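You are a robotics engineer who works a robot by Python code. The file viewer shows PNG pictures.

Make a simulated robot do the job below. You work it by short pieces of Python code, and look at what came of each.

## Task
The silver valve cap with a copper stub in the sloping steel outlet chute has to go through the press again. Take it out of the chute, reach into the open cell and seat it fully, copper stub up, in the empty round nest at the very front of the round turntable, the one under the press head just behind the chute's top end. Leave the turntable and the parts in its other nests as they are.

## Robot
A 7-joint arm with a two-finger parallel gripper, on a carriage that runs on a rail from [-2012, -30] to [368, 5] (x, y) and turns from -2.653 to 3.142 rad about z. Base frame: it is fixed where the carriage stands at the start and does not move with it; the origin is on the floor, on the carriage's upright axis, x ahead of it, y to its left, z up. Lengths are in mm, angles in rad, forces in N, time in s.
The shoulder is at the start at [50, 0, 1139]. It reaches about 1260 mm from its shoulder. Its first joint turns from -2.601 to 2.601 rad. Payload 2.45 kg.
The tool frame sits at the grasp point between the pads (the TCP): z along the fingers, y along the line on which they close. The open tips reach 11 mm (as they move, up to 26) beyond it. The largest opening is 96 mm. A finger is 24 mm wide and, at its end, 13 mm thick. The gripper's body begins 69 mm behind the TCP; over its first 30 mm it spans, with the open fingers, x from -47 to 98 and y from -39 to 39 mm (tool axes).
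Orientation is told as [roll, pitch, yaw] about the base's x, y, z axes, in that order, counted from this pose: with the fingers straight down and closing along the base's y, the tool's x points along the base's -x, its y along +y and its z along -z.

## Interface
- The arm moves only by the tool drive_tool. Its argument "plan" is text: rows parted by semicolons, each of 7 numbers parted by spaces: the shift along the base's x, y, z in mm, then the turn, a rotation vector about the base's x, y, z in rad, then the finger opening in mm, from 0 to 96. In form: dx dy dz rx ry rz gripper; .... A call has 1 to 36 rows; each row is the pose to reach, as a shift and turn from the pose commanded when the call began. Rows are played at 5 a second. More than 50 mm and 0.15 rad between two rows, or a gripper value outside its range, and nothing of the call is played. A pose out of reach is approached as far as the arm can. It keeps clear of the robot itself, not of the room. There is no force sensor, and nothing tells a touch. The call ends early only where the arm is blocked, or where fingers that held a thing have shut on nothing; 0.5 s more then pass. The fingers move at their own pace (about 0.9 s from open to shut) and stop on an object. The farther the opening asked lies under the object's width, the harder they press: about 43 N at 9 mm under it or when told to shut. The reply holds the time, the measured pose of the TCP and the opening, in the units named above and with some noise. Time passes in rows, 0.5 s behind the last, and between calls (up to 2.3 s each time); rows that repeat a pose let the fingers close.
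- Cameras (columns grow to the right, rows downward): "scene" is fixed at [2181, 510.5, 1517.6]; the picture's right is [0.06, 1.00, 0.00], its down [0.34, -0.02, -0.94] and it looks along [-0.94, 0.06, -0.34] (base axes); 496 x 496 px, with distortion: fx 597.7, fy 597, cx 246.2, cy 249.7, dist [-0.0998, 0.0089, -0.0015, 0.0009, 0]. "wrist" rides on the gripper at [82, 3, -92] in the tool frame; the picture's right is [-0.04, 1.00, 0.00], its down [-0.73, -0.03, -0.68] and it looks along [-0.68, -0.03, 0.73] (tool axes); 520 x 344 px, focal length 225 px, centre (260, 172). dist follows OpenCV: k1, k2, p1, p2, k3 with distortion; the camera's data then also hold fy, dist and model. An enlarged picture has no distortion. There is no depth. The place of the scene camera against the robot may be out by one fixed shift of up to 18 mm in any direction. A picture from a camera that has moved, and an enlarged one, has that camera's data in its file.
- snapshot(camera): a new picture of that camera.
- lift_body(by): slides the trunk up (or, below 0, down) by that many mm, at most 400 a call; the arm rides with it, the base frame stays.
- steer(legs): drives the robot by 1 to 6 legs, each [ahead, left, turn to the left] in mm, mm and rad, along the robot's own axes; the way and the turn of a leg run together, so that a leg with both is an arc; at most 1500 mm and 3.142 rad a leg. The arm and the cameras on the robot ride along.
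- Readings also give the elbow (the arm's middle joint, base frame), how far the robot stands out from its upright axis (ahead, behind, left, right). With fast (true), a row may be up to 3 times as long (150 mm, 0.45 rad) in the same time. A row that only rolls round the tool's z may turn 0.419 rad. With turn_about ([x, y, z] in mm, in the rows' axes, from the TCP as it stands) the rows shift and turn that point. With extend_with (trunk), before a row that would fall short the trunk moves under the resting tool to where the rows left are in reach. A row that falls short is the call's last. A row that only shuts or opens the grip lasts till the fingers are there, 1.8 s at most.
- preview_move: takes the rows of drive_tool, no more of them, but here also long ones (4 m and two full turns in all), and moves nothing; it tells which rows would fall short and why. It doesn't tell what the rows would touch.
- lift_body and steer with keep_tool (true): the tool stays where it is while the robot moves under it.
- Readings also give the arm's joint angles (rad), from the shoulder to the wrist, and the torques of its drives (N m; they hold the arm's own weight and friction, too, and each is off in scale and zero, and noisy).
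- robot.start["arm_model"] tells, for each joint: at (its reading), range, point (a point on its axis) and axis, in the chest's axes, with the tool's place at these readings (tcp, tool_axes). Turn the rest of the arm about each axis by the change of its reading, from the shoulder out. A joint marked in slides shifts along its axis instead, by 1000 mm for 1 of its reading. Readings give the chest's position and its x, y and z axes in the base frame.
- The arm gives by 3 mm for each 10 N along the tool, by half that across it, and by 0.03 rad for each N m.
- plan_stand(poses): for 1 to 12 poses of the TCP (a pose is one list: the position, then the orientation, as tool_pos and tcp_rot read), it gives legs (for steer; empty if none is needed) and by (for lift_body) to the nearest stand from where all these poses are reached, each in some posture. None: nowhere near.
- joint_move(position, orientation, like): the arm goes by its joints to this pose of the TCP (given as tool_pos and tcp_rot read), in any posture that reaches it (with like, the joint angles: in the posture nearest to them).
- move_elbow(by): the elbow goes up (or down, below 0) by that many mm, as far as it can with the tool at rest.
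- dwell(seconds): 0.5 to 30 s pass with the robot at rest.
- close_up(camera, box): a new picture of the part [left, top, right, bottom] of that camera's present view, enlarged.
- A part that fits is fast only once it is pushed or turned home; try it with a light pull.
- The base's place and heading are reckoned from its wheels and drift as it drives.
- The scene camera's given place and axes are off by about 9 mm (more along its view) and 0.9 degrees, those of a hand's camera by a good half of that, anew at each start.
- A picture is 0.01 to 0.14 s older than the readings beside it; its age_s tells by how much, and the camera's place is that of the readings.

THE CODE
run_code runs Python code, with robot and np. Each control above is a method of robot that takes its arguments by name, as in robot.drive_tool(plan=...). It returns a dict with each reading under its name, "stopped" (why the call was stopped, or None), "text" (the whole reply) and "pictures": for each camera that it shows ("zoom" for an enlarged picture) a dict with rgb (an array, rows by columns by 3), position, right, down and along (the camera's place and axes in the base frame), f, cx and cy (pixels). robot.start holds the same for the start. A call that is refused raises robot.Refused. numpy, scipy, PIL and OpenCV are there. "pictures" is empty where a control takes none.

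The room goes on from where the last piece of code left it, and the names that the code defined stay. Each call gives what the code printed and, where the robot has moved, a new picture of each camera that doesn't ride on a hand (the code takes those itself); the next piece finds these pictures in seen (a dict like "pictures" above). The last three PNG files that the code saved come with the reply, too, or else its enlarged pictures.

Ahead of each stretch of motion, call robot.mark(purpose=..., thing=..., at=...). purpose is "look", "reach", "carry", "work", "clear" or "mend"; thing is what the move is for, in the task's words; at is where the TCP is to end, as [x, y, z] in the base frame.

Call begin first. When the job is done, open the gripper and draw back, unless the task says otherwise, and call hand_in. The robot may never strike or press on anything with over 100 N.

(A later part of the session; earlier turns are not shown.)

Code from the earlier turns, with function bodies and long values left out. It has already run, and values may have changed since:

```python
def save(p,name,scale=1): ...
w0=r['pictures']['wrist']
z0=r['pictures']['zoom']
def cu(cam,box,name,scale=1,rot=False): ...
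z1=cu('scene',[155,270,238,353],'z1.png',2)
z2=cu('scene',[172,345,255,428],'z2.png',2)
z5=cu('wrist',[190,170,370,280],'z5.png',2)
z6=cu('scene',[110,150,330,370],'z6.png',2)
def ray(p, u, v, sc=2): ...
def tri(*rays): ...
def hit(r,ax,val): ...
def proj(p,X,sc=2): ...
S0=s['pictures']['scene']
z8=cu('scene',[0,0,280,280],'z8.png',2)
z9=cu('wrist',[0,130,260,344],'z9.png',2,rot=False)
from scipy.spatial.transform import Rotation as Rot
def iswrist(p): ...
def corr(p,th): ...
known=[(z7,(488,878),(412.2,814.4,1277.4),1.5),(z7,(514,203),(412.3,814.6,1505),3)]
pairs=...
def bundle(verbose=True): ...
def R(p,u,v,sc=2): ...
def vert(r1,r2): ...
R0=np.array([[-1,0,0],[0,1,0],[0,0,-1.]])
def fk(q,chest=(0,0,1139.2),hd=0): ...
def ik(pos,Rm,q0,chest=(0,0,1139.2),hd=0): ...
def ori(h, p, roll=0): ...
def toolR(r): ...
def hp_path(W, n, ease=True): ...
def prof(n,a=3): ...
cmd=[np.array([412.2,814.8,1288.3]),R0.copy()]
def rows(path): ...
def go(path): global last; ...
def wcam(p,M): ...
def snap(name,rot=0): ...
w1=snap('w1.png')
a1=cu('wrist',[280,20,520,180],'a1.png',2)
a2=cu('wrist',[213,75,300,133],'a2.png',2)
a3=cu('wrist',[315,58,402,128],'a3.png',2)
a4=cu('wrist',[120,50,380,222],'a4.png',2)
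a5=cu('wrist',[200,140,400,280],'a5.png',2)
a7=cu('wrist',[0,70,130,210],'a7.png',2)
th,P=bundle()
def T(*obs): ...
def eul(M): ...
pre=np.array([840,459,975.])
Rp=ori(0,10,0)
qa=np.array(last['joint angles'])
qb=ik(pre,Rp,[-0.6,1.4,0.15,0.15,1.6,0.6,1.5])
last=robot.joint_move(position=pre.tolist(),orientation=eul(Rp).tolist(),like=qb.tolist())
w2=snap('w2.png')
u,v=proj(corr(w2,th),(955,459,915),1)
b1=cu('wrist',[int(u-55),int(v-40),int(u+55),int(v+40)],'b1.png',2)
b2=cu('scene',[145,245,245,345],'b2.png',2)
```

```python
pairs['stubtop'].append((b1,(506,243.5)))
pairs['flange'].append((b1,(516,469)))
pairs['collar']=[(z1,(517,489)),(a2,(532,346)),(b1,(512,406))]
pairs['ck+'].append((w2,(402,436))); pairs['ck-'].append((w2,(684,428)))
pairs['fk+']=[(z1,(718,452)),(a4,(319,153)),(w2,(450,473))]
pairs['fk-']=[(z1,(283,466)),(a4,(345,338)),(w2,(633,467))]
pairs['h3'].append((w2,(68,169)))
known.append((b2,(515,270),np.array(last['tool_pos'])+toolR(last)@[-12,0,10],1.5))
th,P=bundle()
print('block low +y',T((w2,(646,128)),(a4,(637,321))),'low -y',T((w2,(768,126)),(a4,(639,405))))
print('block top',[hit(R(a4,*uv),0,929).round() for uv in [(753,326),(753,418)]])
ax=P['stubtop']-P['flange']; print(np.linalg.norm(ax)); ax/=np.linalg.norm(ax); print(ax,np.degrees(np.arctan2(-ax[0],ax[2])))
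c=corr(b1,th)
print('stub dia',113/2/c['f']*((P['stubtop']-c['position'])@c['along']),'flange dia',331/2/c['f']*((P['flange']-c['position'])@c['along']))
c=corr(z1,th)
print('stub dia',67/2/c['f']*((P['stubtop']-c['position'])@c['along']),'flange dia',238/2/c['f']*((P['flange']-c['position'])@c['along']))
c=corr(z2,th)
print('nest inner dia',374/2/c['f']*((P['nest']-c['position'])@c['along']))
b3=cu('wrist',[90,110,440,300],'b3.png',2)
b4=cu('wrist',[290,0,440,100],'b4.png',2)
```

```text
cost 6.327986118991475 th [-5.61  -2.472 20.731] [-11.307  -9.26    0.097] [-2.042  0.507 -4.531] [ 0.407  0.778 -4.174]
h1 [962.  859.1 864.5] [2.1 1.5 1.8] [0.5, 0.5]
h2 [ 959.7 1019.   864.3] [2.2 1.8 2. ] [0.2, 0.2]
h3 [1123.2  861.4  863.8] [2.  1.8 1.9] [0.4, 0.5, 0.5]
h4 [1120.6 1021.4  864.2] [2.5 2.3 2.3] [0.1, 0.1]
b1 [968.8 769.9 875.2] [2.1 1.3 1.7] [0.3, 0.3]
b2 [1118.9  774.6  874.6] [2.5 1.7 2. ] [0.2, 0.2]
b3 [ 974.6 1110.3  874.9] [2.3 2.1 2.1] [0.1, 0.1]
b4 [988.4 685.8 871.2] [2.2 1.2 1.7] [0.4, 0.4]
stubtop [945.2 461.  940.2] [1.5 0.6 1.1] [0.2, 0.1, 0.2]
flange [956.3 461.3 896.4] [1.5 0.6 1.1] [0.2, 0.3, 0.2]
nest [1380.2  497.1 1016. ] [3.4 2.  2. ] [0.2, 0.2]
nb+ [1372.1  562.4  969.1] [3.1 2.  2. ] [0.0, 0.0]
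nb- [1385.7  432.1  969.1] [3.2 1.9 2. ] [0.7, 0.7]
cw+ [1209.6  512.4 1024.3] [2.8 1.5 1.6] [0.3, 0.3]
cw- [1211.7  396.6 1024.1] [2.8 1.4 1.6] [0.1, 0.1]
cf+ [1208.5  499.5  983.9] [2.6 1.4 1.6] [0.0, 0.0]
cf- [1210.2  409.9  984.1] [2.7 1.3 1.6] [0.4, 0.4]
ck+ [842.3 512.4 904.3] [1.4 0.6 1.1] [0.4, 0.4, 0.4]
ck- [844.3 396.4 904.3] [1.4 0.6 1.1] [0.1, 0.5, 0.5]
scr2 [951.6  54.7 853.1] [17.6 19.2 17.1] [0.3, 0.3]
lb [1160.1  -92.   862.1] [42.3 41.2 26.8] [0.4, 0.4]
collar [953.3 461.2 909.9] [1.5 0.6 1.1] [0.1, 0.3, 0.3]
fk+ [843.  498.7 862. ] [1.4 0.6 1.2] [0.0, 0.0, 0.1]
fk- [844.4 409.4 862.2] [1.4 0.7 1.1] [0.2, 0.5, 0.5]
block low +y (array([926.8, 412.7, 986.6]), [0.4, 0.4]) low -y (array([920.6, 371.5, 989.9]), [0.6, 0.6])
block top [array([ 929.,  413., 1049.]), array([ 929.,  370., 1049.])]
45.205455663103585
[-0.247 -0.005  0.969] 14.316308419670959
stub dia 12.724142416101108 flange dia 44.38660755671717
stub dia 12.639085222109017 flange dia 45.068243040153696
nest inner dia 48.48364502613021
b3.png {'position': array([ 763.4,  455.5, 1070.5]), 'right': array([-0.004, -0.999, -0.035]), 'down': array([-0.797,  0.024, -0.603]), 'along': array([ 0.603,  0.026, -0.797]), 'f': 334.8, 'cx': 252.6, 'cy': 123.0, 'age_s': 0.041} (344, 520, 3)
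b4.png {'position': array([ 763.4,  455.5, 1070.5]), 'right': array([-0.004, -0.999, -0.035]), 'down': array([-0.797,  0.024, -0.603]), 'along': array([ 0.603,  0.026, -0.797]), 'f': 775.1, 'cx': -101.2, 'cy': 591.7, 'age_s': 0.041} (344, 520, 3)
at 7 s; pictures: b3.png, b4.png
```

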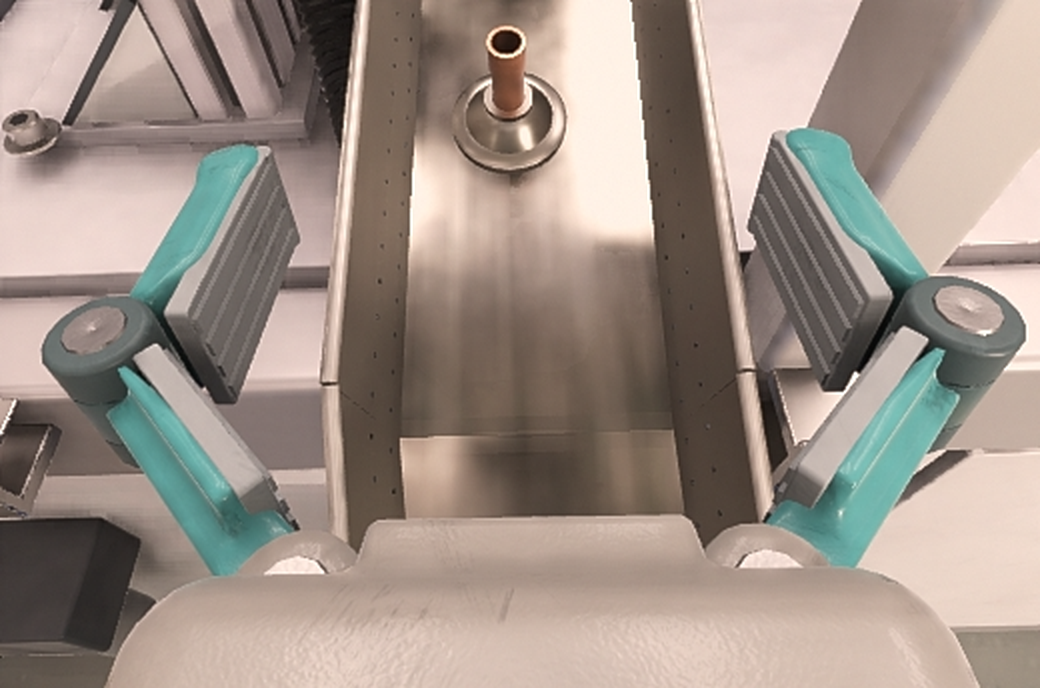

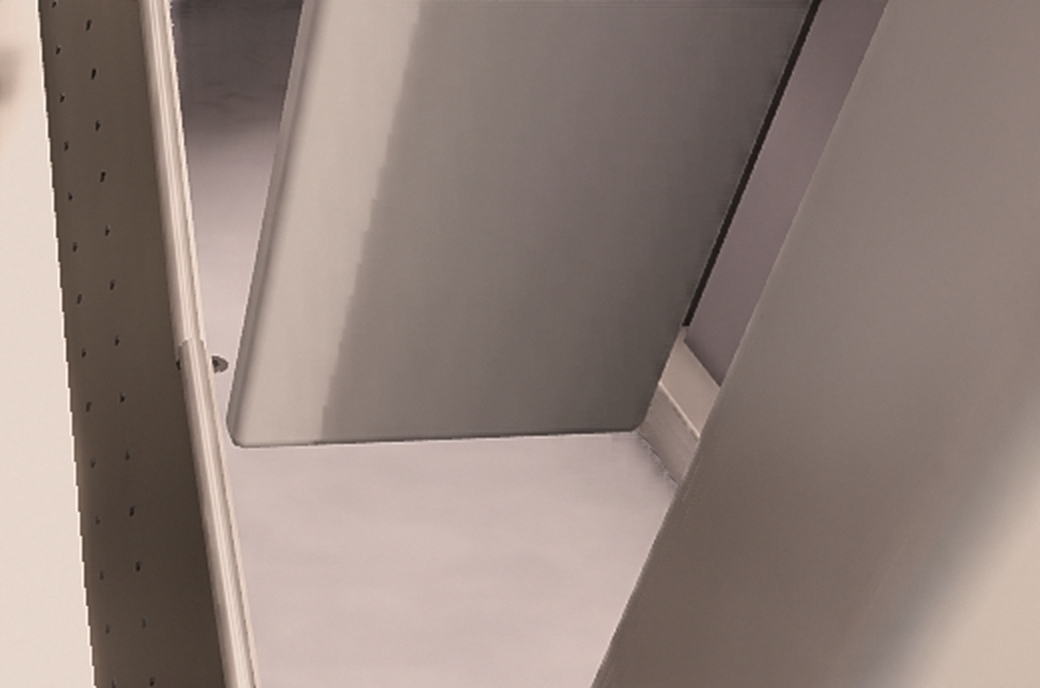

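```python
def totool(p,r):
    M=toolR(r); q=dict(corr(p,th)); q['position']=M.T@(q['position']-np.array(r['tool_pos']))
    for k in ('right','down','along'): q[k]=M.T@q[k]
    return q
ct=totool(b3,last)
for uv in [(97,328),(968,309)]: print('knuckle',hit(ray(ct,*uv),0,13))
for uv in [(269,148),(776,133),(186,322),(872,302)]: print('pad',hit(ray(ct,*uv),0,11))
for uv in [(299,240),(748,229)]: print('pad low',hit(ray(ct,*uv),0,-11))
G=P['stubtop']-9*ax; grasp=G-10*Rp[:,2]; print(grasp)
robot.mark(purpose='reach',thing='silver valve cap in the outlet chute',at=grasp.round(1).tolist())
path=hp_path([[*pre,0,10,0,32],[*(grasp+[-35,0,10]),0,10,0,32],[*grasp,0,10,0,32]],8)
go(path)
w3=snap('w3.png')
c2=cu('scene',[155,260,238,343],'c2.png',2)
```

```text
knuckle [ 13.    -61.283 -32.145]
knuckle [ 13.     62.415 -31.927]
pad [ 11.    -49.46   15.697]
pad [11.    50.227 16.061]
pad [ 11.    -49.903 -29.588]
pad [ 11.     51.208 -28.456]
pad low [-11.    -48.195  12.72 ]
pad low [-11.     48.569  12.821]
[937.532 461.072 933.247]
rows 8 max step [17.872  0.   ]
t: 8.7
tool_pos: [937.3, 461.5, 932.2]
tcp_rot: [0.016, 1.394, -3.124]
width: 32.1
joint angles: [-0.6, 1.368, 0.187, 0.187, 1.587, 0.59, 1.669]
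joint torques: [4.65, 30.42, -9.01, -3.62, -1.29, -0.11, -0.15]
elbow: [640.9, 408.2, 989.6]
joints allow a turn about the tool's z of: [1.222, -4.712]
trunk travel left (down, up): [-644.0, 66.0]
robot x, y, heading: [-0.7, -0.3, -0.0]
stands out: [965.0, 2224.0, 502.0, 218.0]
chest position: [0.2, 0.8, 1139.2]
chest axes: [[1.0, 0.0, 0.0], [0.0, 1.0, 0.0], [0.0, 0.0, 1.0]]
err [-0.232  0.428 -1.047] [-0.003  0.002  0.002]
c2.png {'position': array([2181. ,  510.5, 1517.6]), 'right': array([0.063, 0.998, 0.   ]), 'down': array([ 0.343, -0.021, -0.939]), 'along': array([-0.937,  0.059, -0.344]), 'f': 3543.1, 'cx': 544.0, 'cy': -61.1, 'age_s': 0.017} (496, 496, 3)
at 9 s; pictures: scene, w3.png, c2.png
```

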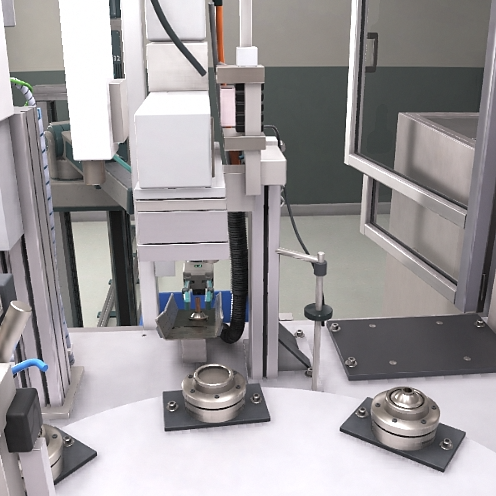

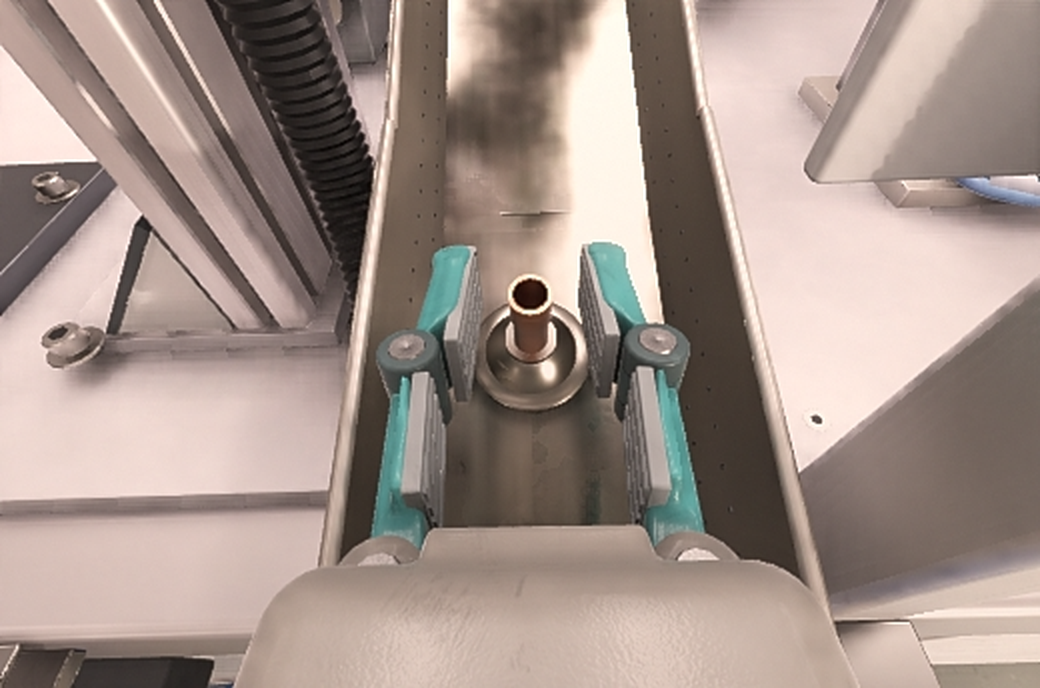

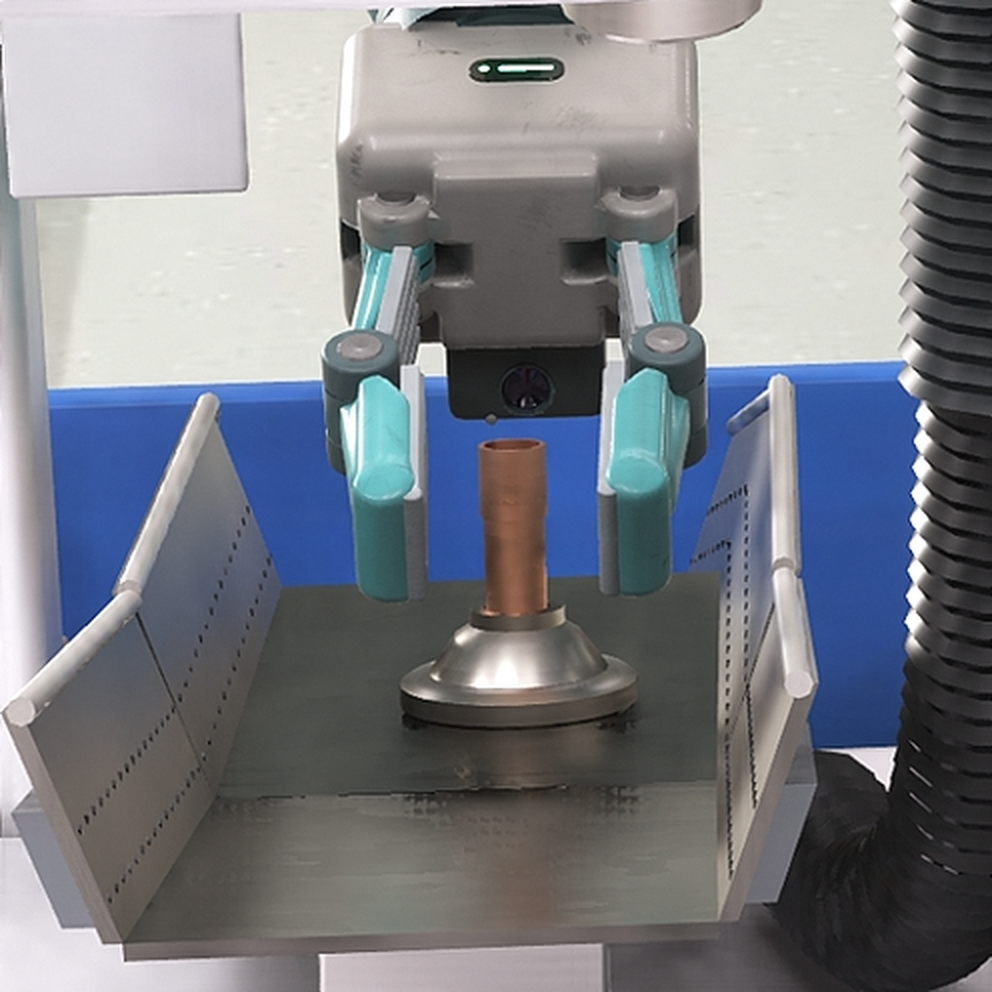

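```python
r3=last
c1=cu('wrist',[210,115,320,215],'c1.png',2)
go([(grasp,Rp,0)])
r4=last
c3=cu('wrist',[210,115,320,215],'c3.png',2)
c4=cu('scene',[40,200,220,380],'c4.png',2)
im=S0['rgb'].astype(float)
for n,(u,v) in dict(left=(88,260),left2=(90,235),mid=(195,275),right=(330,235),right2=(340,260),glass=(380,222),wall=(325,170),wallglass=(380,135)).items(): print(n,im[v-3:v+4,u-3:u+4].mean((0,1)))
```

```text
c1.png {'position': array([ 861.8,  457.7, 1030.1]), 'right': array([-0.006, -0.999, -0.038]), 'down': array([-0.796,  0.028, -0.604]), 'along': array([ 0.605,  0.027, -0.796]), 'f': 775.1, 'cx': 242.8, 'cy': 196.1, 'age_s': 0.03} (344, 520, 3)
rows 1 max step [0 0]
t: 9.7
tool_pos: [937.5, 461.5, 931.9]
tcp_rot: [0.01, 1.394, -3.132]
width: 12.0
joint angles: [-0.6, 1.368, 0.187, 0.187, 1.587, 0.59, 1.669]
joint torques: [3.92, 31.13, -9.71, -3.71, -1.27, -0.01, -0.2]
elbow: [641.7, 405.8, 992.5]
joints allow a turn about the tool's z of: [1.222, -4.712]
trunk travel left (down, up): [-644.0, 66.0]
robot x, y, heading: [-0.7, -0.3, -0.0]
stands out: [965.0, 2224.0, 502.0, 219.0]
chest position: [0.2, 0.8, 1139.2]
chest axes: [[1.0, 0.0, 0.0], [0.0, 1.0, 0.0], [0.0, 0.0, 1.0]]
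err [-0.032  0.428 -1.347] [-0.002  0.002 -0.   ]
c3.png {'position': array([ 862. ,  457.6, 1029.7]), 'right': array([-0.006, -0.999, -0.039]), 'down': array([-0.796,  0.028, -0.604]), 'along': array([ 0.605,  0.027, -0.796]), 'f': 775.1, 'cx': 242.8, 'cy': 196.1, 'age_s': 0.029} (344, 520, 3)
c4.png {'position': array([2181. ,  510.5, 1517.6]), 'right': array([0.063, 0.998, 0.   ]), 'down': array([ 0.343, -0.021, -0.939]), 'along': array([-0.937,  0.059, -0.344]), 'f': 1612.0, 'cx': 566.6, 'cy': 136.3, 'age_s': 0.016} (496, 496, 3)
left [211.531 211.245 202.531]
left2 [192.816 191.388 182.918]
mid [194.673 193.245 184.   ]
right [152.939 151.082 144.878]
right2 [165.694 164.551 157.102]
glass [137.408 136.633 132.02 ]
wall [65.898 70.367 68.857]
wallglass [62.918 67.49  66.327]
at 10 s; pictures: scene, c1.png, c3.png, c4.png
```

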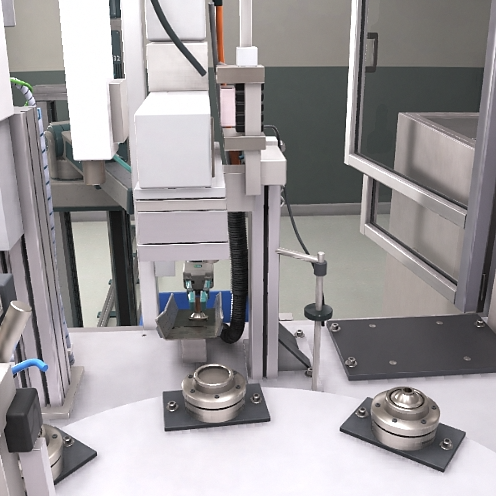

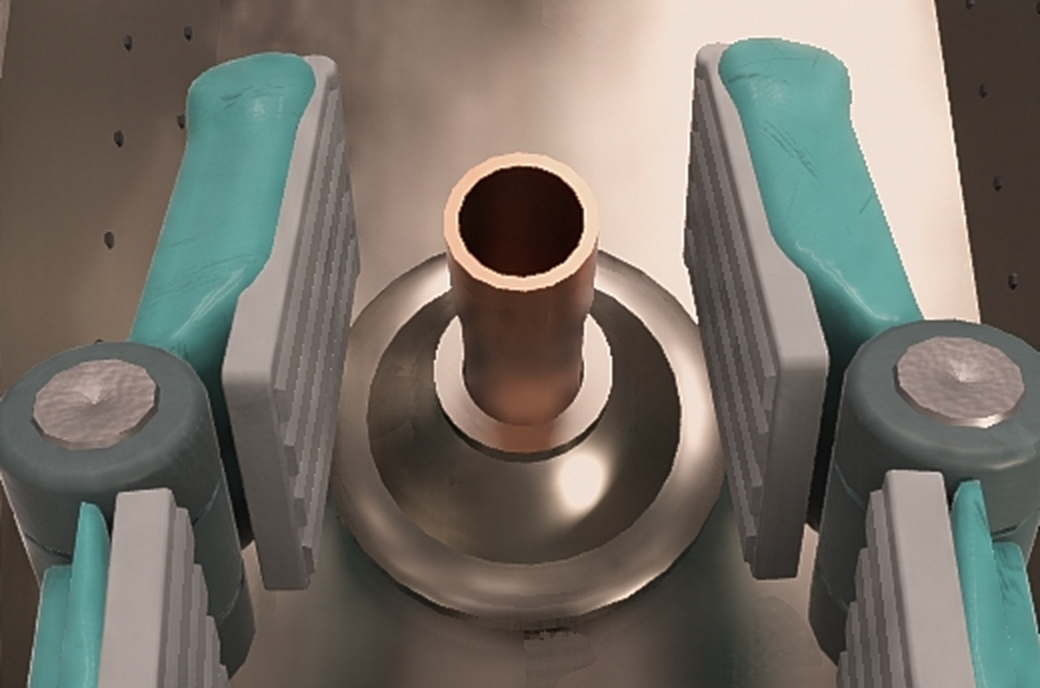

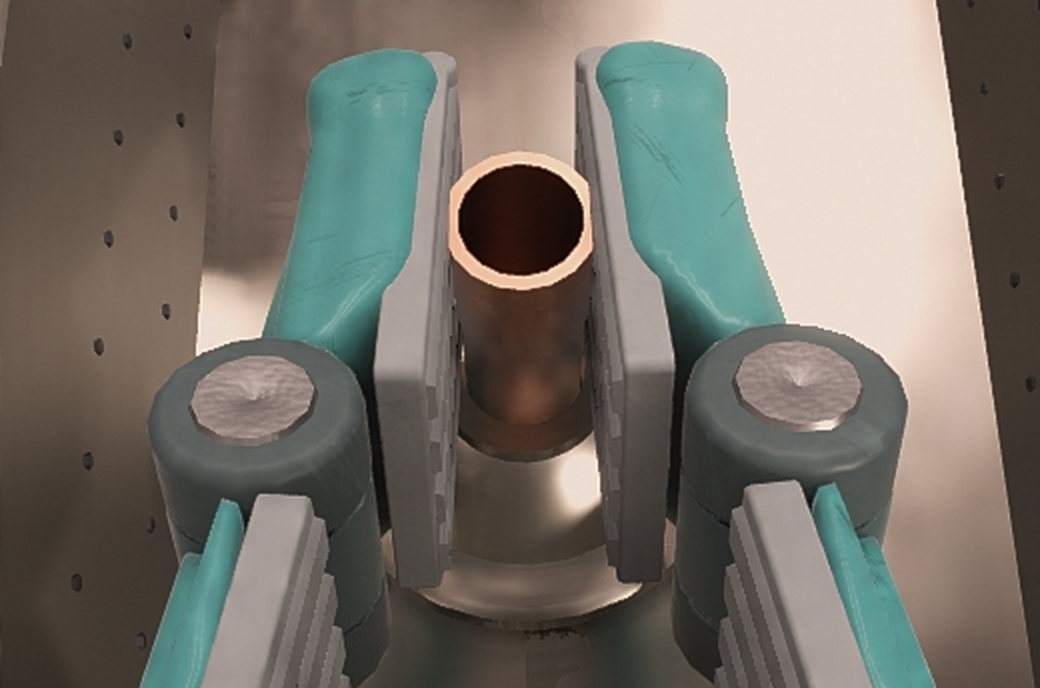

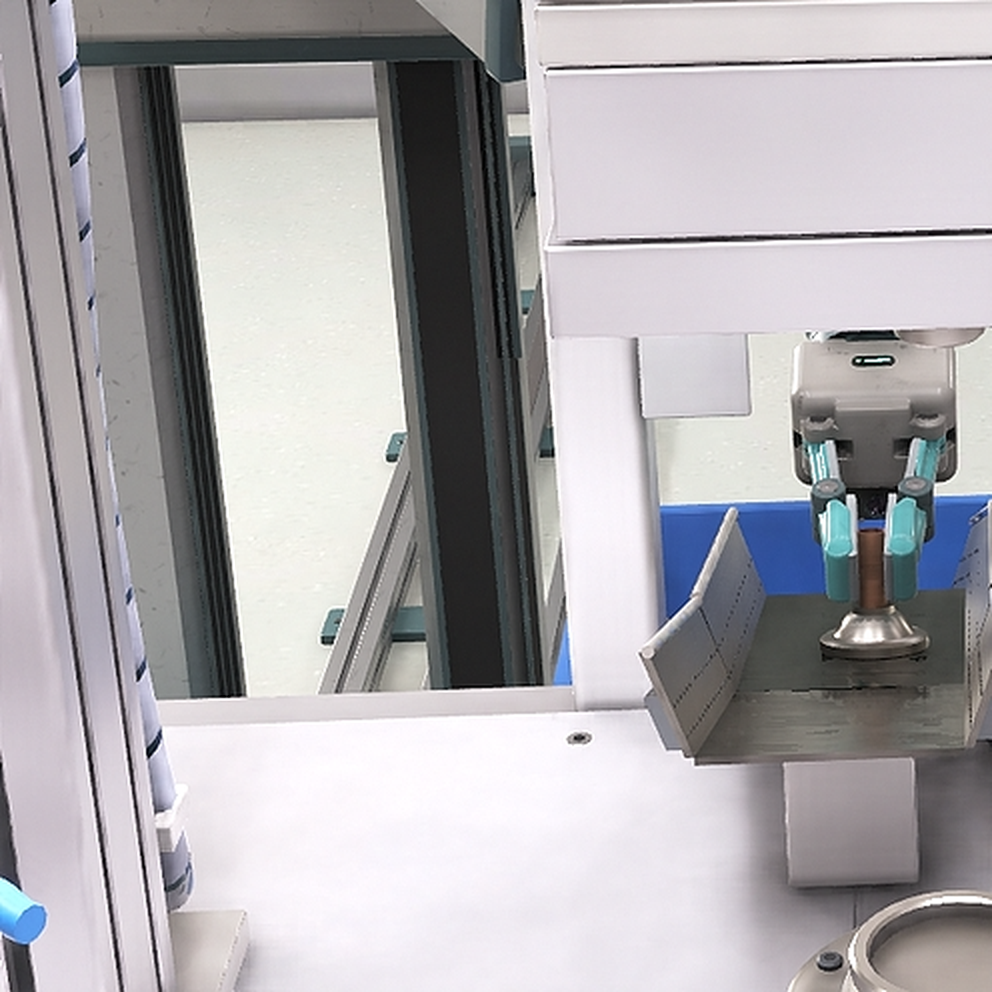

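```python
pairs['stubtop'].append((c1,(521.5,221.5)))
pairs['collar'].append((c1,(523,372)))
pairs['b4'].append((w3,(58,333)))
pairs['b2'].append((w3,(44,180)))
pairs['scr']=[(c4,(579,738)),(w3,(816,419))]
pairs['lplate']=[(c4,(247,912)),(w3,(897,189))]
th,P=bundle()
ax=P['stubtop']-P['flange']; ax/=np.linalg.norm(ax)
M4=toolR(r4); t4=(np.array(r4['tool_pos'])+np.array(r3['tool_pos']))/2
ax_t=M4.T@ax; top_t=M4.T@(P['stubtop']-t4); bot_t=M4.T@(P['flange']-4.5*ax-t4)
print('in tool',ax_t,top_t,bot_t,np.degrees(np.arctan2(-ax_t[2],ax_t[0])))
print('left cyl',T((z8,(352,657)),(a1,(915,507))))
print('left plate far',hit(R(w3,805,78),2,P['lplate'][2]))
print('left col',[hit(R(S0,u,v),2,862).round() for u,v in [(125,810),(100,812),(143,745)]])
print('cable clip',T((c4,(172,830)),(a5,(530,232))))
print('punch',T((z6,(455,503)),(a1,(717,244))))
print('post',[hit(R(c4,*uv),2,852).round() for uv in [(577,712),(645,709)]],hit(R(w3,800,472),2,852).round(),[hit(R(a5,*uv),2,852).round() for uv in [(165,33),(104,50),(112,127)]])
print('head -y bottom front',[hit(R(a1,703,455),0,x).round() for x in (1150,1200,1250,1300)])
print('head -y bottom back',[hit(R(z6,135,500),0,x).round() for x in (1400,1425,1450)])
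print('head top front',T((z8,(542,340)),(z8,(542,340)))[1] if 0 else '')
print('stand',T((S0,(40,615)),(a1,(779,488))))
```

```text
cost 15.551405486580945 th [-1.544 -4.915 16.442] [-12.831 -11.742  -0.354] [-3.389  1.883 -6.806] [ 2.07   3.709 -6.351]
h1 [962.3 860.6 864.5] [2.  1.3 1.7] [0.5, 0.5]
h2 [ 959.6 1020.9  864.3] [2.1 1.6 1.9] [0.2, 0.2]
h3 [1123.1  863.5  863.5] [2.  1.5 1.8] [0.4, 0.9, 0.8]
h4 [1120.7 1023.9  864.2] [2.4 1.9 2.2] [0.1, 0.1]
b1 [969.3 771.2 875.3] [2.  1.1 1.6] [0.2, 0.2]
b2 [1120.3  776.2  875.2] [1.9 1.4 1.7] [0.3, 0.9, 0.8]
b3 [ 974.3 1112.5  874.9] [2.2 1.8 2. ] [0.0, 0.0]
b4 [991.3 686.7 872.5] [1.6 1.  1.5] [0.6, 1.8, 1.7]
stubtop [945.4 461.3 940.2] [1.4 0.6 1. ] [0.1, 0.1, 0.9, 0.9]
flange [956.2 461.6 896. ] [1.4 0.5 1.1] [0.2, 0.2, 0.3]
nest [1382.1  498.8 1017.2] [3.1 1.7 1.9] [0.3, 0.3]
nb+ [1373.6  564.2  969.9] [2.8 1.7 1.9] [0.1, 0.1]
nb- [1387.8  433.5  970.2] [2.9 1.6 1.9] [0.7, 0.7]
cw+ [1210.6  513.6 1025. ] [2.5 1.3 1.6] [0.4, 0.4]
cw- [1213.2  397.4 1025. ] [2.6 1.2 1.5] [0.2, 0.2]
cf+ [1209.6  500.7  984.4] [2.4 1.2 1.5] [0.1, 0.1]
cf- [1211.6  410.8  984.7] [2.4 1.1 1.5] [0.4, 0.4]
ck+ [841.1 512.7 903.6] [1.4 0.5 1. ] [0.2, 0.6, 0.4]
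ck- [843.4 396.2 903.7] [1.4 0.6 1. ] [0.2, 0.5, 0.5]
scr2 [958.   47.6 848.3] [17.2 18.8 16.7] [0.6, 0.6]
lb [1186.9 -117.   847.2] [41.8 40.7 26.4] [0.5, 0.5]
collar [953.5 461.5 909.7] [1.4 0.5 1. ] [0.1, 0.1, 0.9, 0.8]
fk+ [842.  498.9 861.1] [1.4 0.5 1.1] [0.2, 0.5, 0.6]
fk- [843.5 409.2 861.3] [1.4 0.6 1. ] [0.1, 0.2, 0.3]
scr [951.3 335.3 850.2] [1.6 0.9 1.2] [0.6, 0.6]
lplate [1102.9  229.4  863.4] [2.1 1.1 1.4] [0.8, 0.8]
in tool [ 0.915  0.009 -0.403] [9.477 0.191 6.473] [-36.256  -0.25   26.626] 23.781319007910174
left cyl (array([1380.5,  345.9, 1319.4]), [1.7, 1.7])
left plate far [1259.52   227.943  863.414]
left col [array([1233.,  214.,  862.]), array([1236.,  191.,  862.]), array([1122.,  207.,  862.])]
cable clip (array([1128.7,  209.3,  917.2]), [4.2, 4.2])
punch (array([1386.1,  499.7, 1203.3]), [1.1, 1.1])
post [array([932., 333., 852.]), array([931., 362., 852.])] [926. 352. 852.] [array([906., 370., 852.]), array([869., 370., 852.]), array([868., 333., 852.])]
head -y bottom front [array([1150.,  401., 1227.]), array([1200.,  395., 1225.]), array([1250.,  389., 1223.]), array([1300.,  382., 1221.])]
head -y bottom back [array([1400.,  401., 1212.]), array([1425.,  405., 1222.]), array([1450.,  408., 1232.])]
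head top front 
stand (array([1635.6,  314.2, 1260.2]), [0.2, 0.2])
at 10 s; pictures: none, as the robot has not moved
```

```python
OB=dict(post=([866,325,800],[930,372,2000]),plate=([918,368,985],[932,414,1052]),lcol=([1115,100,850],[1245,222,1400]),head=([1190,392,1221],[1440,528,1600]),punch=([1372,486,1197],[1400,514,1225]),hose=([1040,520,900],[1180,600,1300]),wall=([1120,393,950],[1215,412,1027]))
def dbox(p,b): return np.linalg.norm(np.maximum(0,np.maximum(np.array(b[0])-p,p-np.array(b[1]))))
def spheres(q,chest,hd=0):
    p,M,J=fk(q,chest,hd); S=[]
    L=np.linalg.norm(J[5]-J[1])
    for t in np.arange(0,L,15): S.append(('boom',J[1]+(J[5]-J[1])*t/L,52 if t<380 else 45))
    S.append(('wrist',J[5],57))
    for z in (-100,-130,-160): S.append(('body',p+M@[0,0,z],48))
    for z in (-69,-112):
        for y in(-25,25): S.append(('cam',p+M@[98,y,z],0))
    for z in (15,-15,-45): S.append(('fing',p+M@[0,0,z],20 if z>0 else 33))
    e1=np.array([0,1,0.]);e2=np.cross(ax_t,e1)
    for a in np.arange(0,6.28,.5): S.append(('cap',p+M@(bot_t+22.6*(e1*np.cos(a)+e2*np.sin(a))),0))
    return S
def check(states):
    best={}
    for q,ch in states:
        for n,c,r in spheres(q,ch):
            for k,b in OB.items():
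                d=dbox(c,b)-r
                if k not in best or d<best[k][0]: best[k]=(round(d),n,c.round().tolist())
    print({k:v for k,v in best.items() if v[0]<80})
def track(path,q,ch):
    out=[]
    for p,M,g in path: q=ik(p,M,q,ch); out.append((q,ch))
    return out
ch0=np.array([0,0.5,1139.2]); PP=23.8
Wa=[[*grasp,0,10,0,0],[*(grasp+20*ax),0,10,0,0],[860,463,1000,0,14,0,0],[700,440,1060,0,20,0,0]]
pa=hp_path(Wa,13); sa=track(pa,np.array(last['joint angles']),ch0); check(sa); print(sa[-1][0]); print([p.round().tolist() for p,_,_ in pa])
ent=np.array([640,240,1095.]); Re=ori(36,PP,0)
qe=ik(ent,Re,[-0.3,1.6,0.02,0.02,0.6,-0.6,2.4],ch0); print('qe',qe)
sb=[(sa[-1][0]+(qe-sa[-1][0])*t,ch0) for t in np.linspace(0,1,11)]; check(sb)
for q,_ in sb: p,M,_=fk(q); print(p.round(),(M@ax_t).round(2))
ch1=ch0+[350,5,0]
check([(qe,ch0+(ch1-ch0)*t) for t in np.linspace(0,1,15)])
Wc=[[*(ent+ch1-ch0),36,PP,0,0],[1120,318,1088,36,PP,0,0],[1235,405,1083,36,PP,0,0],[1325,455,1076,40,PP,0,0],[1375,492,1072,43,PP,0,0]]
sc_=track(hp_path(Wc,24),qe,ch1); check(sc_); print(np.array([q for q,_ in sc_])[::3])
```

```text
{'post': (45, 'body', [838.0, 461.0, 960.0]), 'plate': (19, 'fing', [899.0, 462.0, 976.0])}
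[-0.777  1.563  0.083  0.083  2.043  0.833  1.246]
[[936.0, 461.0, 942.0], [931.0, 461.0, 957.0], [914.0, 462.0, 973.0], [890.0, 462.0, 986.0], [865.0, 463.0, 998.0], [842.0, 463.0, 1009.0], [820.0, 461.0, 1019.0], [797.0, 459.0, 1029.0], [773.0, 455.0, 1038.0], [749.0, 451.0, 1047.0], [725.0, 446.0, 1054.0], [708.0, 442.0, 1058.0], [700.0, 440.0, 1060.0]]
qe [-0.279  1.667 -0.005 -0.005  0.574 -0.615  2.51 ]
{}
[ 700.  439. 1060.] [-0.07 -0.01  1.  ]
[ 716.  419. 1097.] [-0.21 -0.08  0.98]
[ 724.  401. 1129.] [-0.31 -0.13  0.94]
[ 725.  386. 1155.] [-0.38 -0.18  0.91]
[ 720.  372. 1171.] [-0.41 -0.22  0.89]
[ 711.  359. 1179.] [-0.4  -0.24  0.88]
[ 700.  345. 1176.] [-0.37 -0.24  0.9 ]
[ 687.  327. 1165.] [-0.31 -0.21  0.93]
[ 673.  305. 1147.] [-0.22 -0.16  0.96]
[ 657.  276. 1122.] [-0.12 -0.09  0.99]
[ 640.  239. 1095.] [ 0.01 -0.01  1.  ]
{'post': (53, 'cap', [923.0, 272.0, 1051.0])}
{'post': (43, 'boom', [966.0, 245.0, 1153.0]), 'lcol': (21, 'wrist', [1073.0, 288.0, 1170.0]), 'head': (6, 'cam', [1205.0, 407.0, 1215.0]), 'punch': (29, 'cam', [1375.0, 458.0, 1190.0]), 'wall': (13, 'cap', [1219.0, 412.0, 1039.0])}
[[-0.281  1.665 -0.002 -0.002  0.572 -0.612  2.511]
 [-0.303  1.649  0.025  0.025  0.557 -0.587  2.528]
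 [-0.327  1.636  0.056  0.056  0.533 -0.563  2.554]
 [-0.354  1.626  0.086  0.086  0.501 -0.541  2.589]
 [-0.383  1.618  0.115  0.115  0.462 -0.521  2.633]
 [-0.4    1.611  0.146  0.146  0.448 -0.509  2.649]
 [-0.395  1.602  0.178  0.178  0.538 -0.526  2.547]
 [-0.398  1.595  0.21   0.21   0.615 -0.547  2.46 ]]
at 10 s; pictures: none, as the robot has not moved
```

```python
Wa=[[*grasp,0,10,0,0],[*(grasp+22*ax),0,10,0,0],[860,463,1003,0,14,0,0],[740,448,1050,0,20,0,0]]
pa=hp_path(Wa,12); sa=track(pa,np.array(last['joint angles']),ch0); check(sa)
ent=np.array([668,242,1095.]); Re=ori(36,PP,0)
qe=ik(ent,Re,[-0.3,1.6,0.02,0.02,0.6,-0.6,2.4],ch0); print('qe',qe)
check([(sa[-1][0]+(qe-sa[-1][0])*t,ch0) for t in np.linspace(0,1,11)])
robot.mark(purpose='carry',thing='silver valve cap, out of the chute and round the frame post',at=ent.tolist())
go(pa)
d1=cu('wrist',[210,115,320,215],'d1.png',2)
if last['stopped'] is None and last['width']>9:
    last=robot.joint_move(position=ent.tolist(),orientation=eul(Re).tolist(),like=qe.tolist()); print(last['text'])
    cmd[0],cmd[1]=ent.copy(),Re
    w4=snap('w4.png')
```

```text
{'post': (45, 'body', [838.0, 461.0, 959.0]), 'plate': (18, 'fing', [903.0, 461.0, 975.0])}
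qe [-0.267  1.662  0.008  0.008  0.594 -0.617  2.487]
{'post': (64, 'cap', [806.0, 393.0, 1116.0])}
rows 12 max step [26.334  0.025]
t: 12.5
tool_pos: [740.1, 449.9, 1049.9]
tcp_rot: [0.009, 1.226, -3.132]
width: 12.0
joint angles: [-0.745, 1.548, 0.101, 0.101, 2.04, 0.796, 1.243]
joint torques: [4.32, 26.43, -2.12, 1.41, -1.65, -0.61, -0.17]
elbow: [463.5, 380.6, 1124.1]
joints allow a turn about the tool's z of: [1.745, -4.189]
trunk travel left (down, up): [-644.0, 66.0]
robot x, y, heading: [-0.7, -0.3, -0.0]
stands out: [769.0, 2224.0, 495.0, 218.0]
chest position: [0.2, 0.9, 1139.2]
chest axes: [[1.0, 0.0, 0.0], [0.0, 1.0, -0.0001], [0.0, 0.0001, 1.0]]
err [ 0.1  1.9 -0.1] [-0.003 -0.004  0.001]
d1.png {'position': array([ 681. ,  444.3, 1158.4]), 'right': array([-0.011, -0.999, -0.035]), 'down': array([-0.887,  0.026, -0.461]), 'along': array([ 0.461,  0.026, -0.887]), 'f': 775.1, 'cx': 242.8, 'cy': 196.1, 'age_s': 0.028} (344, 520, 3)
Traceback (most recent call last):
  File "code20", line 11, in <module>
    last=robot.joint_move(position=ent.tolist(),orientation=eul(Re).tolist(),like=qe.tolist()); print(last['text'])
Refused: it found no way there; nothing moved
at 13 s; pictures: scene, d1.png
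```

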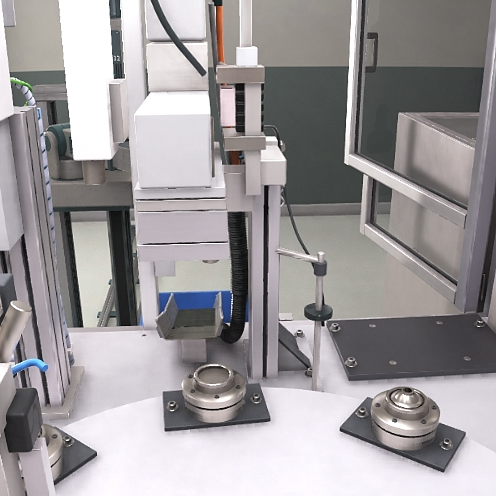

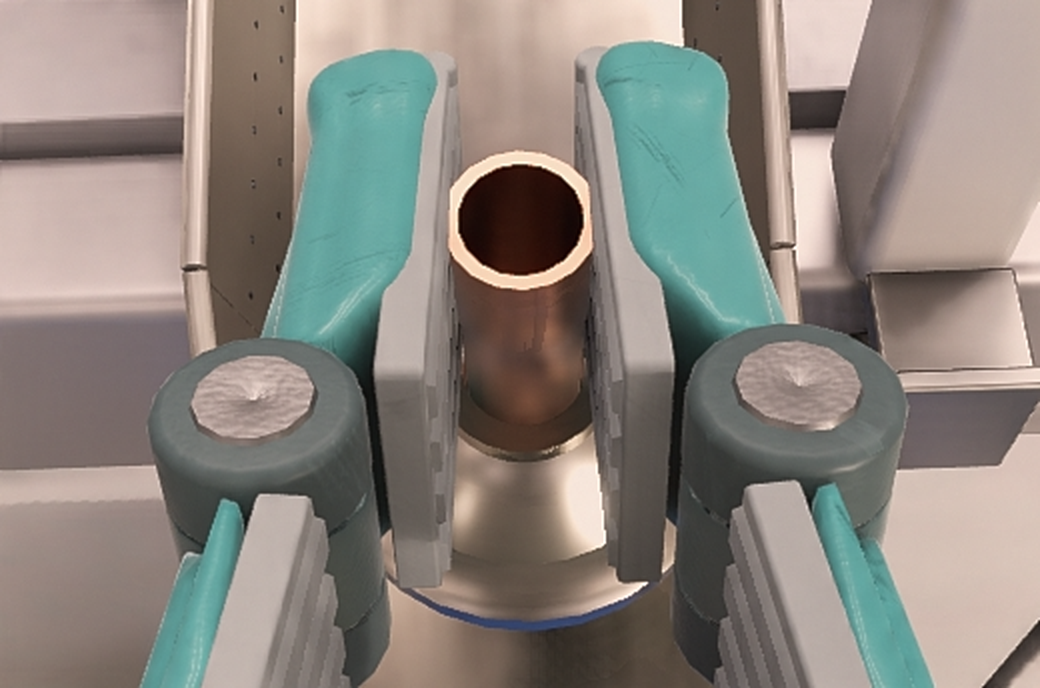

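```python
qa=ik(cmd[0],cmd[1],np.array(last['joint angles']),ch0)
for e in ([668,242,1095.],[720,245,1095.]):
    e=np.array(e); q1=ik(e,Re,qe,ch0); print(q1)
    print(robot.preview_move(plan=rows([(e,Re,0)]))['text'])
    pth=[(*fk(qa+(q1-qa)*t,ch0)[:2],0) for t in prof(14)]
    print(robot.preview_move(plan=rows(pth))['text'])
    print(robot.plan_stand(poses=[[*e,*eul(Re)]])['text'])
```

```text
[-0.267  1.662  0.008  0.008  0.594 -0.617  2.487]
rows 1 max step [222.812   0.632]
would fall short: row 1 (row 1: joint 5 at its end (1 is at the shoulder); short by 87.0 mm and 0.244 rad; another posture of the arm reaches the last pose; with extend_with the robot looks for a place from which the rows are in reach)
rows 14 max step [35.162  0.121]
every row is in reach
legs: []
by: 0.0
[-0.246  1.653  0.034  0.034  0.626 -0.622  2.449]
rows 1 max step [208.888   0.632]
would fall short: row 1 (row 1: joint 5 at its end (1 is at the shoulder); short by 84.0 mm and 0.262 rad; another posture of the arm reaches the last pose; with extend_with the robot looks for a place from which the rows are in reach)
rows 14 max step [33.778  0.119]
every row is in reach
legs: []
by: 0.0
at 13 s; pictures: scene
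```

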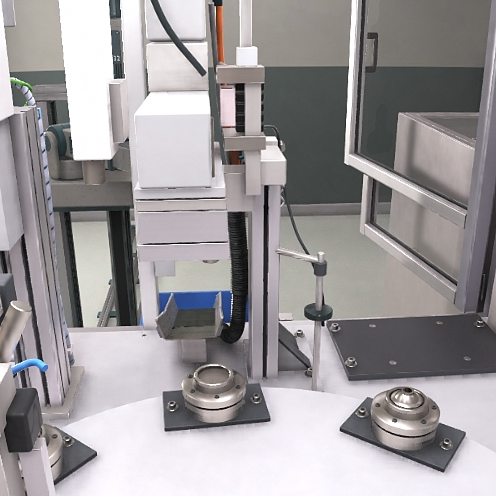

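```python
pth=[(*fk(qa+(qe-qa)*t,ch0)[:2],0) for t in prof(14)]
pth[-1]=(ent,Re,0)
robot.mark(purpose='carry',thing='silver valve cap, round the frame post to the cell opening',at=ent.tolist())
go(pth)
w4=snap('w4.png')
e1=cu('scene',[20,60,220,260],'e1.png',2)
e2=cu('wrist',[200,0,520,200],'e2.png',2)
```

```text
rows 14 max step [35.162  0.121]
t: 15.8
tool_pos: [667.6, 242.4, 1094.2]
tcp_rot: [-0.002, 1.158, -2.517]
width: 12.0
joint angles: [-0.269, 1.66, 0.007, 0.007, 0.6, -0.611, 2.482]
joint torques: [3.8, 19.81, 3.14, 5.59, 0.05, 0.9, -0.16]
elbow: [409.1, 99.4, 1173.7]
joints allow a turn about the tool's z of: [0.524, -5.411]
trunk travel left (down, up): [-644.0, 66.0]
robot x, y, heading: [-0.7, -0.3, -0.0]
stands out: [701.0, 2224.0, 330.0, 219.0]
chest position: [0.3, 0.8, 1139.2]
chest axes: [[1.0, 0.0, -0.0001], [0.0, 1.0, -0.0001], [0.0001, 0.0001, 1.0]]
err [-0.4  0.4 -0.8] [ 0.002 -0.002 -0.002]
e1.png {'position': array([2181. ,  510.5, 1517.6]), 'right': array([0.063, 0.998, 0.   ]), 'down': array([ 0.343, -0.021, -0.939]), 'along': array([-0.937,  0.059, -0.344]), 'f': 1439.8, 'cx': 559.0, 'cy': 469.4, 'age_s': 0.029} (496, 496, 3)
e2.png {'position': array([ 626.2,  209.2, 1206.8]), 'right': array([ 0.575, -0.817, -0.038]), 'down': array([-0.758, -0.515, -0.4  ]), 'along': array([ 0.307,  0.259, -0.916]), 'f': 366.2, 'cx': 97.5, 'cy': 279.5, 'age_s': 0.043} (344, 520, 3)
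at 16 s; pictures: scene, w4.png, e1.png, e2.png
```

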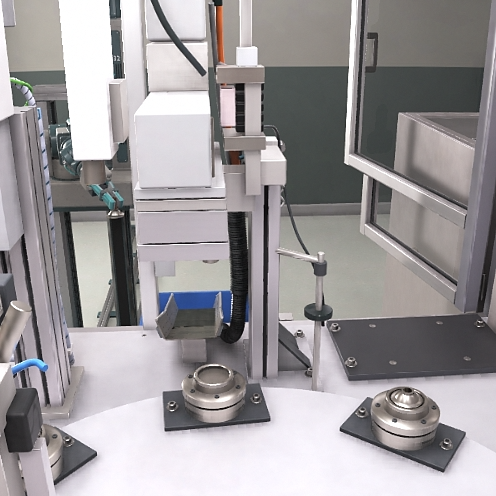

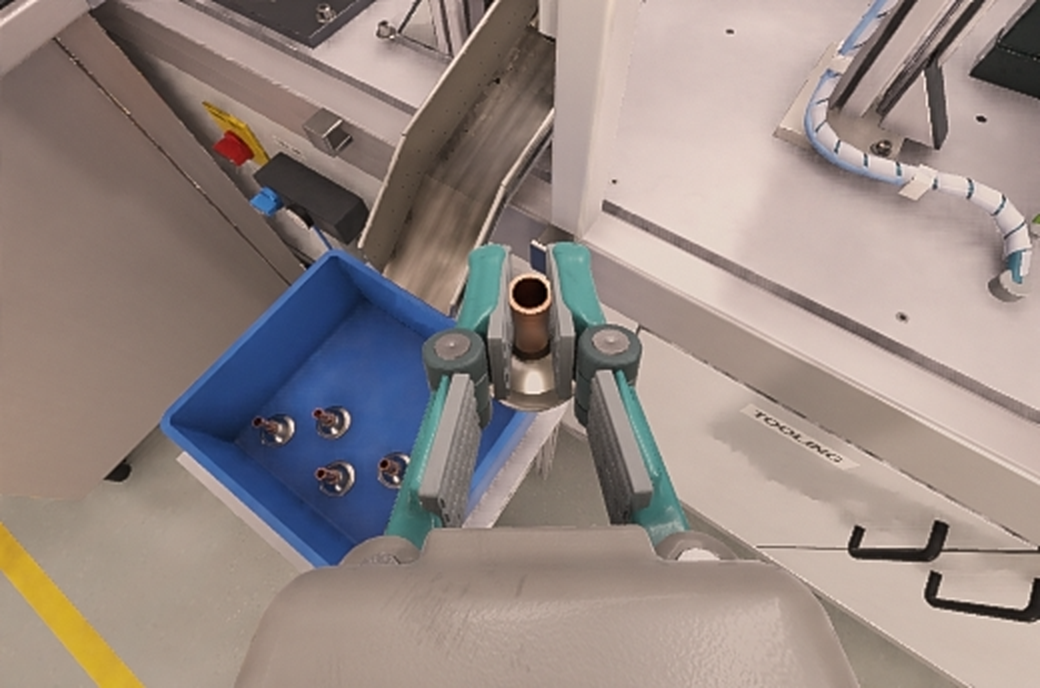

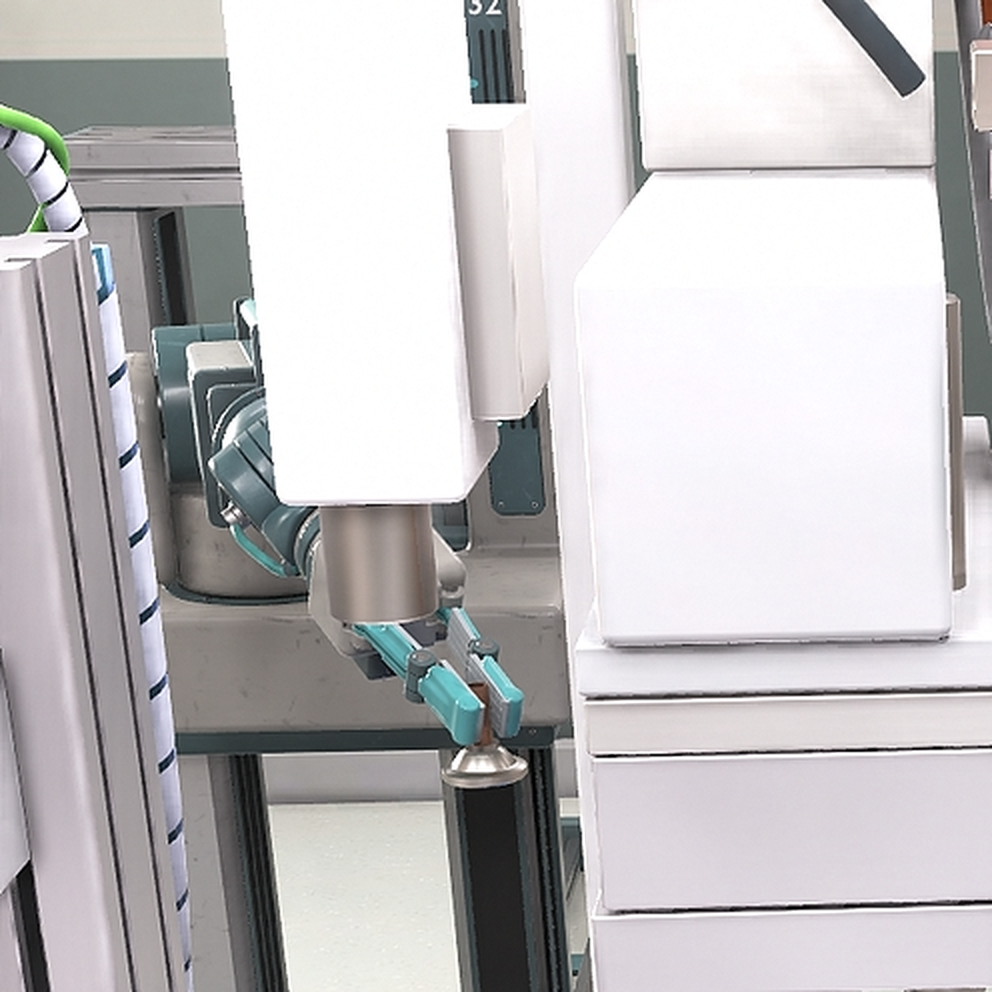

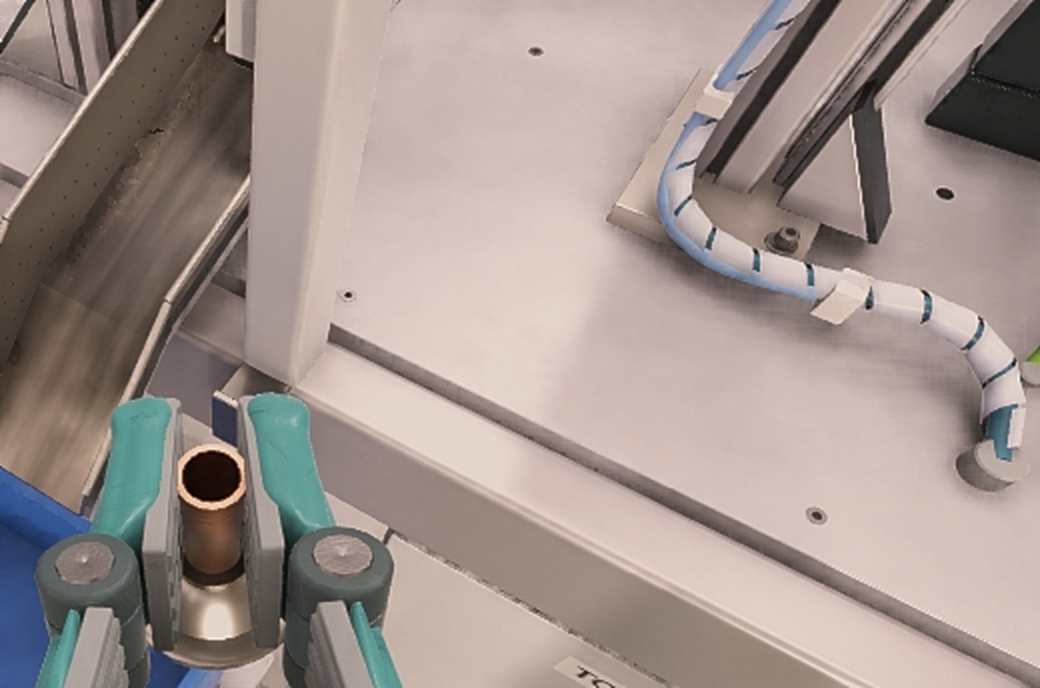

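```python
r5=last
pairs['scr'].append((e2,(348,295)))
pairs['scr2'].append((e2,(817,515)))
pairs['lplate'].append((e2,(613,205)))
pairs['ck-'].append((e2,(167,301)))
known.append((e1,(485,766),np.array(r5['tool_pos'])+toolR(r5)@(bot_t+4.5*ax_t),1.5))
th,P=bundle()
print('post -y front',vert(R(e2,320,170),R(a5,600,232)),vert(R(e2,320,170),R(c4,565,500)))
print('post -y back',vert(R(e2,360,170),R(c4,565,500)))
print('post +y front',vert(R(e2,252,200),R(a5,600,128)))
print('col',[hit(R(e2,*uv),2,863).round() for uv in [(697,175),(720,188),(750,195),(700,70)]])
print('clip',T((e2,(712,100)),(c4,(172,825))))
print('cable edge',[hit(R(e1,*uv),0,x).round() for uv in [(112,270),(165,650),(190,960)] for x in (1130,1200)])
```

```text
cost 20.430025008337875 th [-5.078 -7.818 20.649] [-14.248  -9.258  -1.601] [-3.93   2.42  -8.301] [ 2.576  4.104 -3.837]
h1 [961.3 860.1 866. ] [1.9 1.1 1.4] [0.5, 0.5]
h2 [ 958.8 1020.3  866. ] [2.  1.4 1.5] [0.1, 0.1]
h3 [1121.8  862.8  865.3] [1.8 1.3 1.4] [0.4, 0.7, 0.6]
h4 [1119.5 1022.9  866.1] [2.3 1.6 1.8] [0.0, 0.0]
b1 [968.2 770.9 876.6] [1.9 1.  1.3] [0.1, 0.1]
b2 [1118.9  775.5  876.9] [1.6 1.1 1.3] [0.3, 1.1, 1.0]
b3 [ 973.5 1111.7  876.8] [2.1 1.6 1.7] [0.2, 0.2]
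b4 [990.1 686.5 873.9] [1.4 0.9 1.1] [0.5, 2.0, 2.0]
stubtop [944.3 461.6 941.1] [1.1 0.5 0.7] [0.1, 0.1, 0.8, 0.7]
flange [955. 462. 897.] [1.1 0.5 0.7] [0.1, 0.3, 0.4]
nest [1380.3  498.  1018.9] [2.8 1.4 1.6] [0.4, 0.4]
nb+ [1371.9  563.4  971.8] [2.6 1.4 1.6] [0.3, 0.3]
nb- [1386.   433.1  971.9] [2.5 1.4 1.6] [0.6, 0.6]
cw+ [1209.4  513.1 1026.5] [2.3 1.1 1.3] [0.5, 0.5]
cw- [1211.7  397.3 1026.3] [2.2 1.1 1.3] [0.3, 0.3]
cf+ [1208.2  500.3  985.9] [2.1 1.  1.2] [0.2, 0.2]
cf- [1210.1  410.7  986.1] [2.1 1.  1.3] [0.5, 0.5]
ck+ [840.1 513.2 904.4] [1.1 0.5 0.7] [0.2, 0.7, 0.5]
ck- [842.2 396.9 904.2] [0.9 0.5 0.7] [0.5, 0.6, 0.6, 0.6]
scr2 [955.8  48.4 848.8] [3.6 2.9 3.6] [0.2, 0.1, 0.2]
lb [1180.2 -112.4  850.2] [40.6 39.7 25.8] [1.1, 1.1]
collar [952.3 461.9 910.6] [1.  0.5 0.7] [0.1, 0.3, 0.8, 0.7]
fk+ [840.9 499.5 861.9] [1.1 0.5 0.8] [0.2, 0.6, 0.7]
fk- [842.3 410.  861.9] [1.  0.5 0.8] [0.1, 0.4, 0.2]
scr [949.5 336.2 850.8] [1.1 0.7 0.9] [0.5, 1.2, 1.0]
lplate [1099.5  229.7  863.3] [1.4 0.9 1.1] [0.9, 1.9, 1.9]
post -y front (array([874.906, 332.814, 991.023]), array([ 874.906,  332.814, 1094.951])) (array([ 858.501,  324.86 , 1005.322]), array([858.501, 324.86 , 918.875]))
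post -y back (array([920.501, 333.537, 960.443]), array([920.501, 333.537, 947.438]))
post +y front (array([877.168, 367.799, 958.186]), array([ 877.168,  367.799, 1092.935]))
col [array([1152.,  194.,  863.]), array([1148.,  178.,  863.]), array([1152.,  160.,  863.]), array([1255.,  230.,  863.])]
clip (array([1129.7,  213. ,  919.4]), [1.6, 1.6])
cable edge [array([1130.,  213., 1379.]), array([1200.,  233., 1389.]), array([1130.,  215., 1244.]), array([1200.,  235., 1263.]), array([1130.,  211., 1123.]), array([1200.,  231., 1150.])]
at 16 s; pictures: none, as the robot has not moved
```

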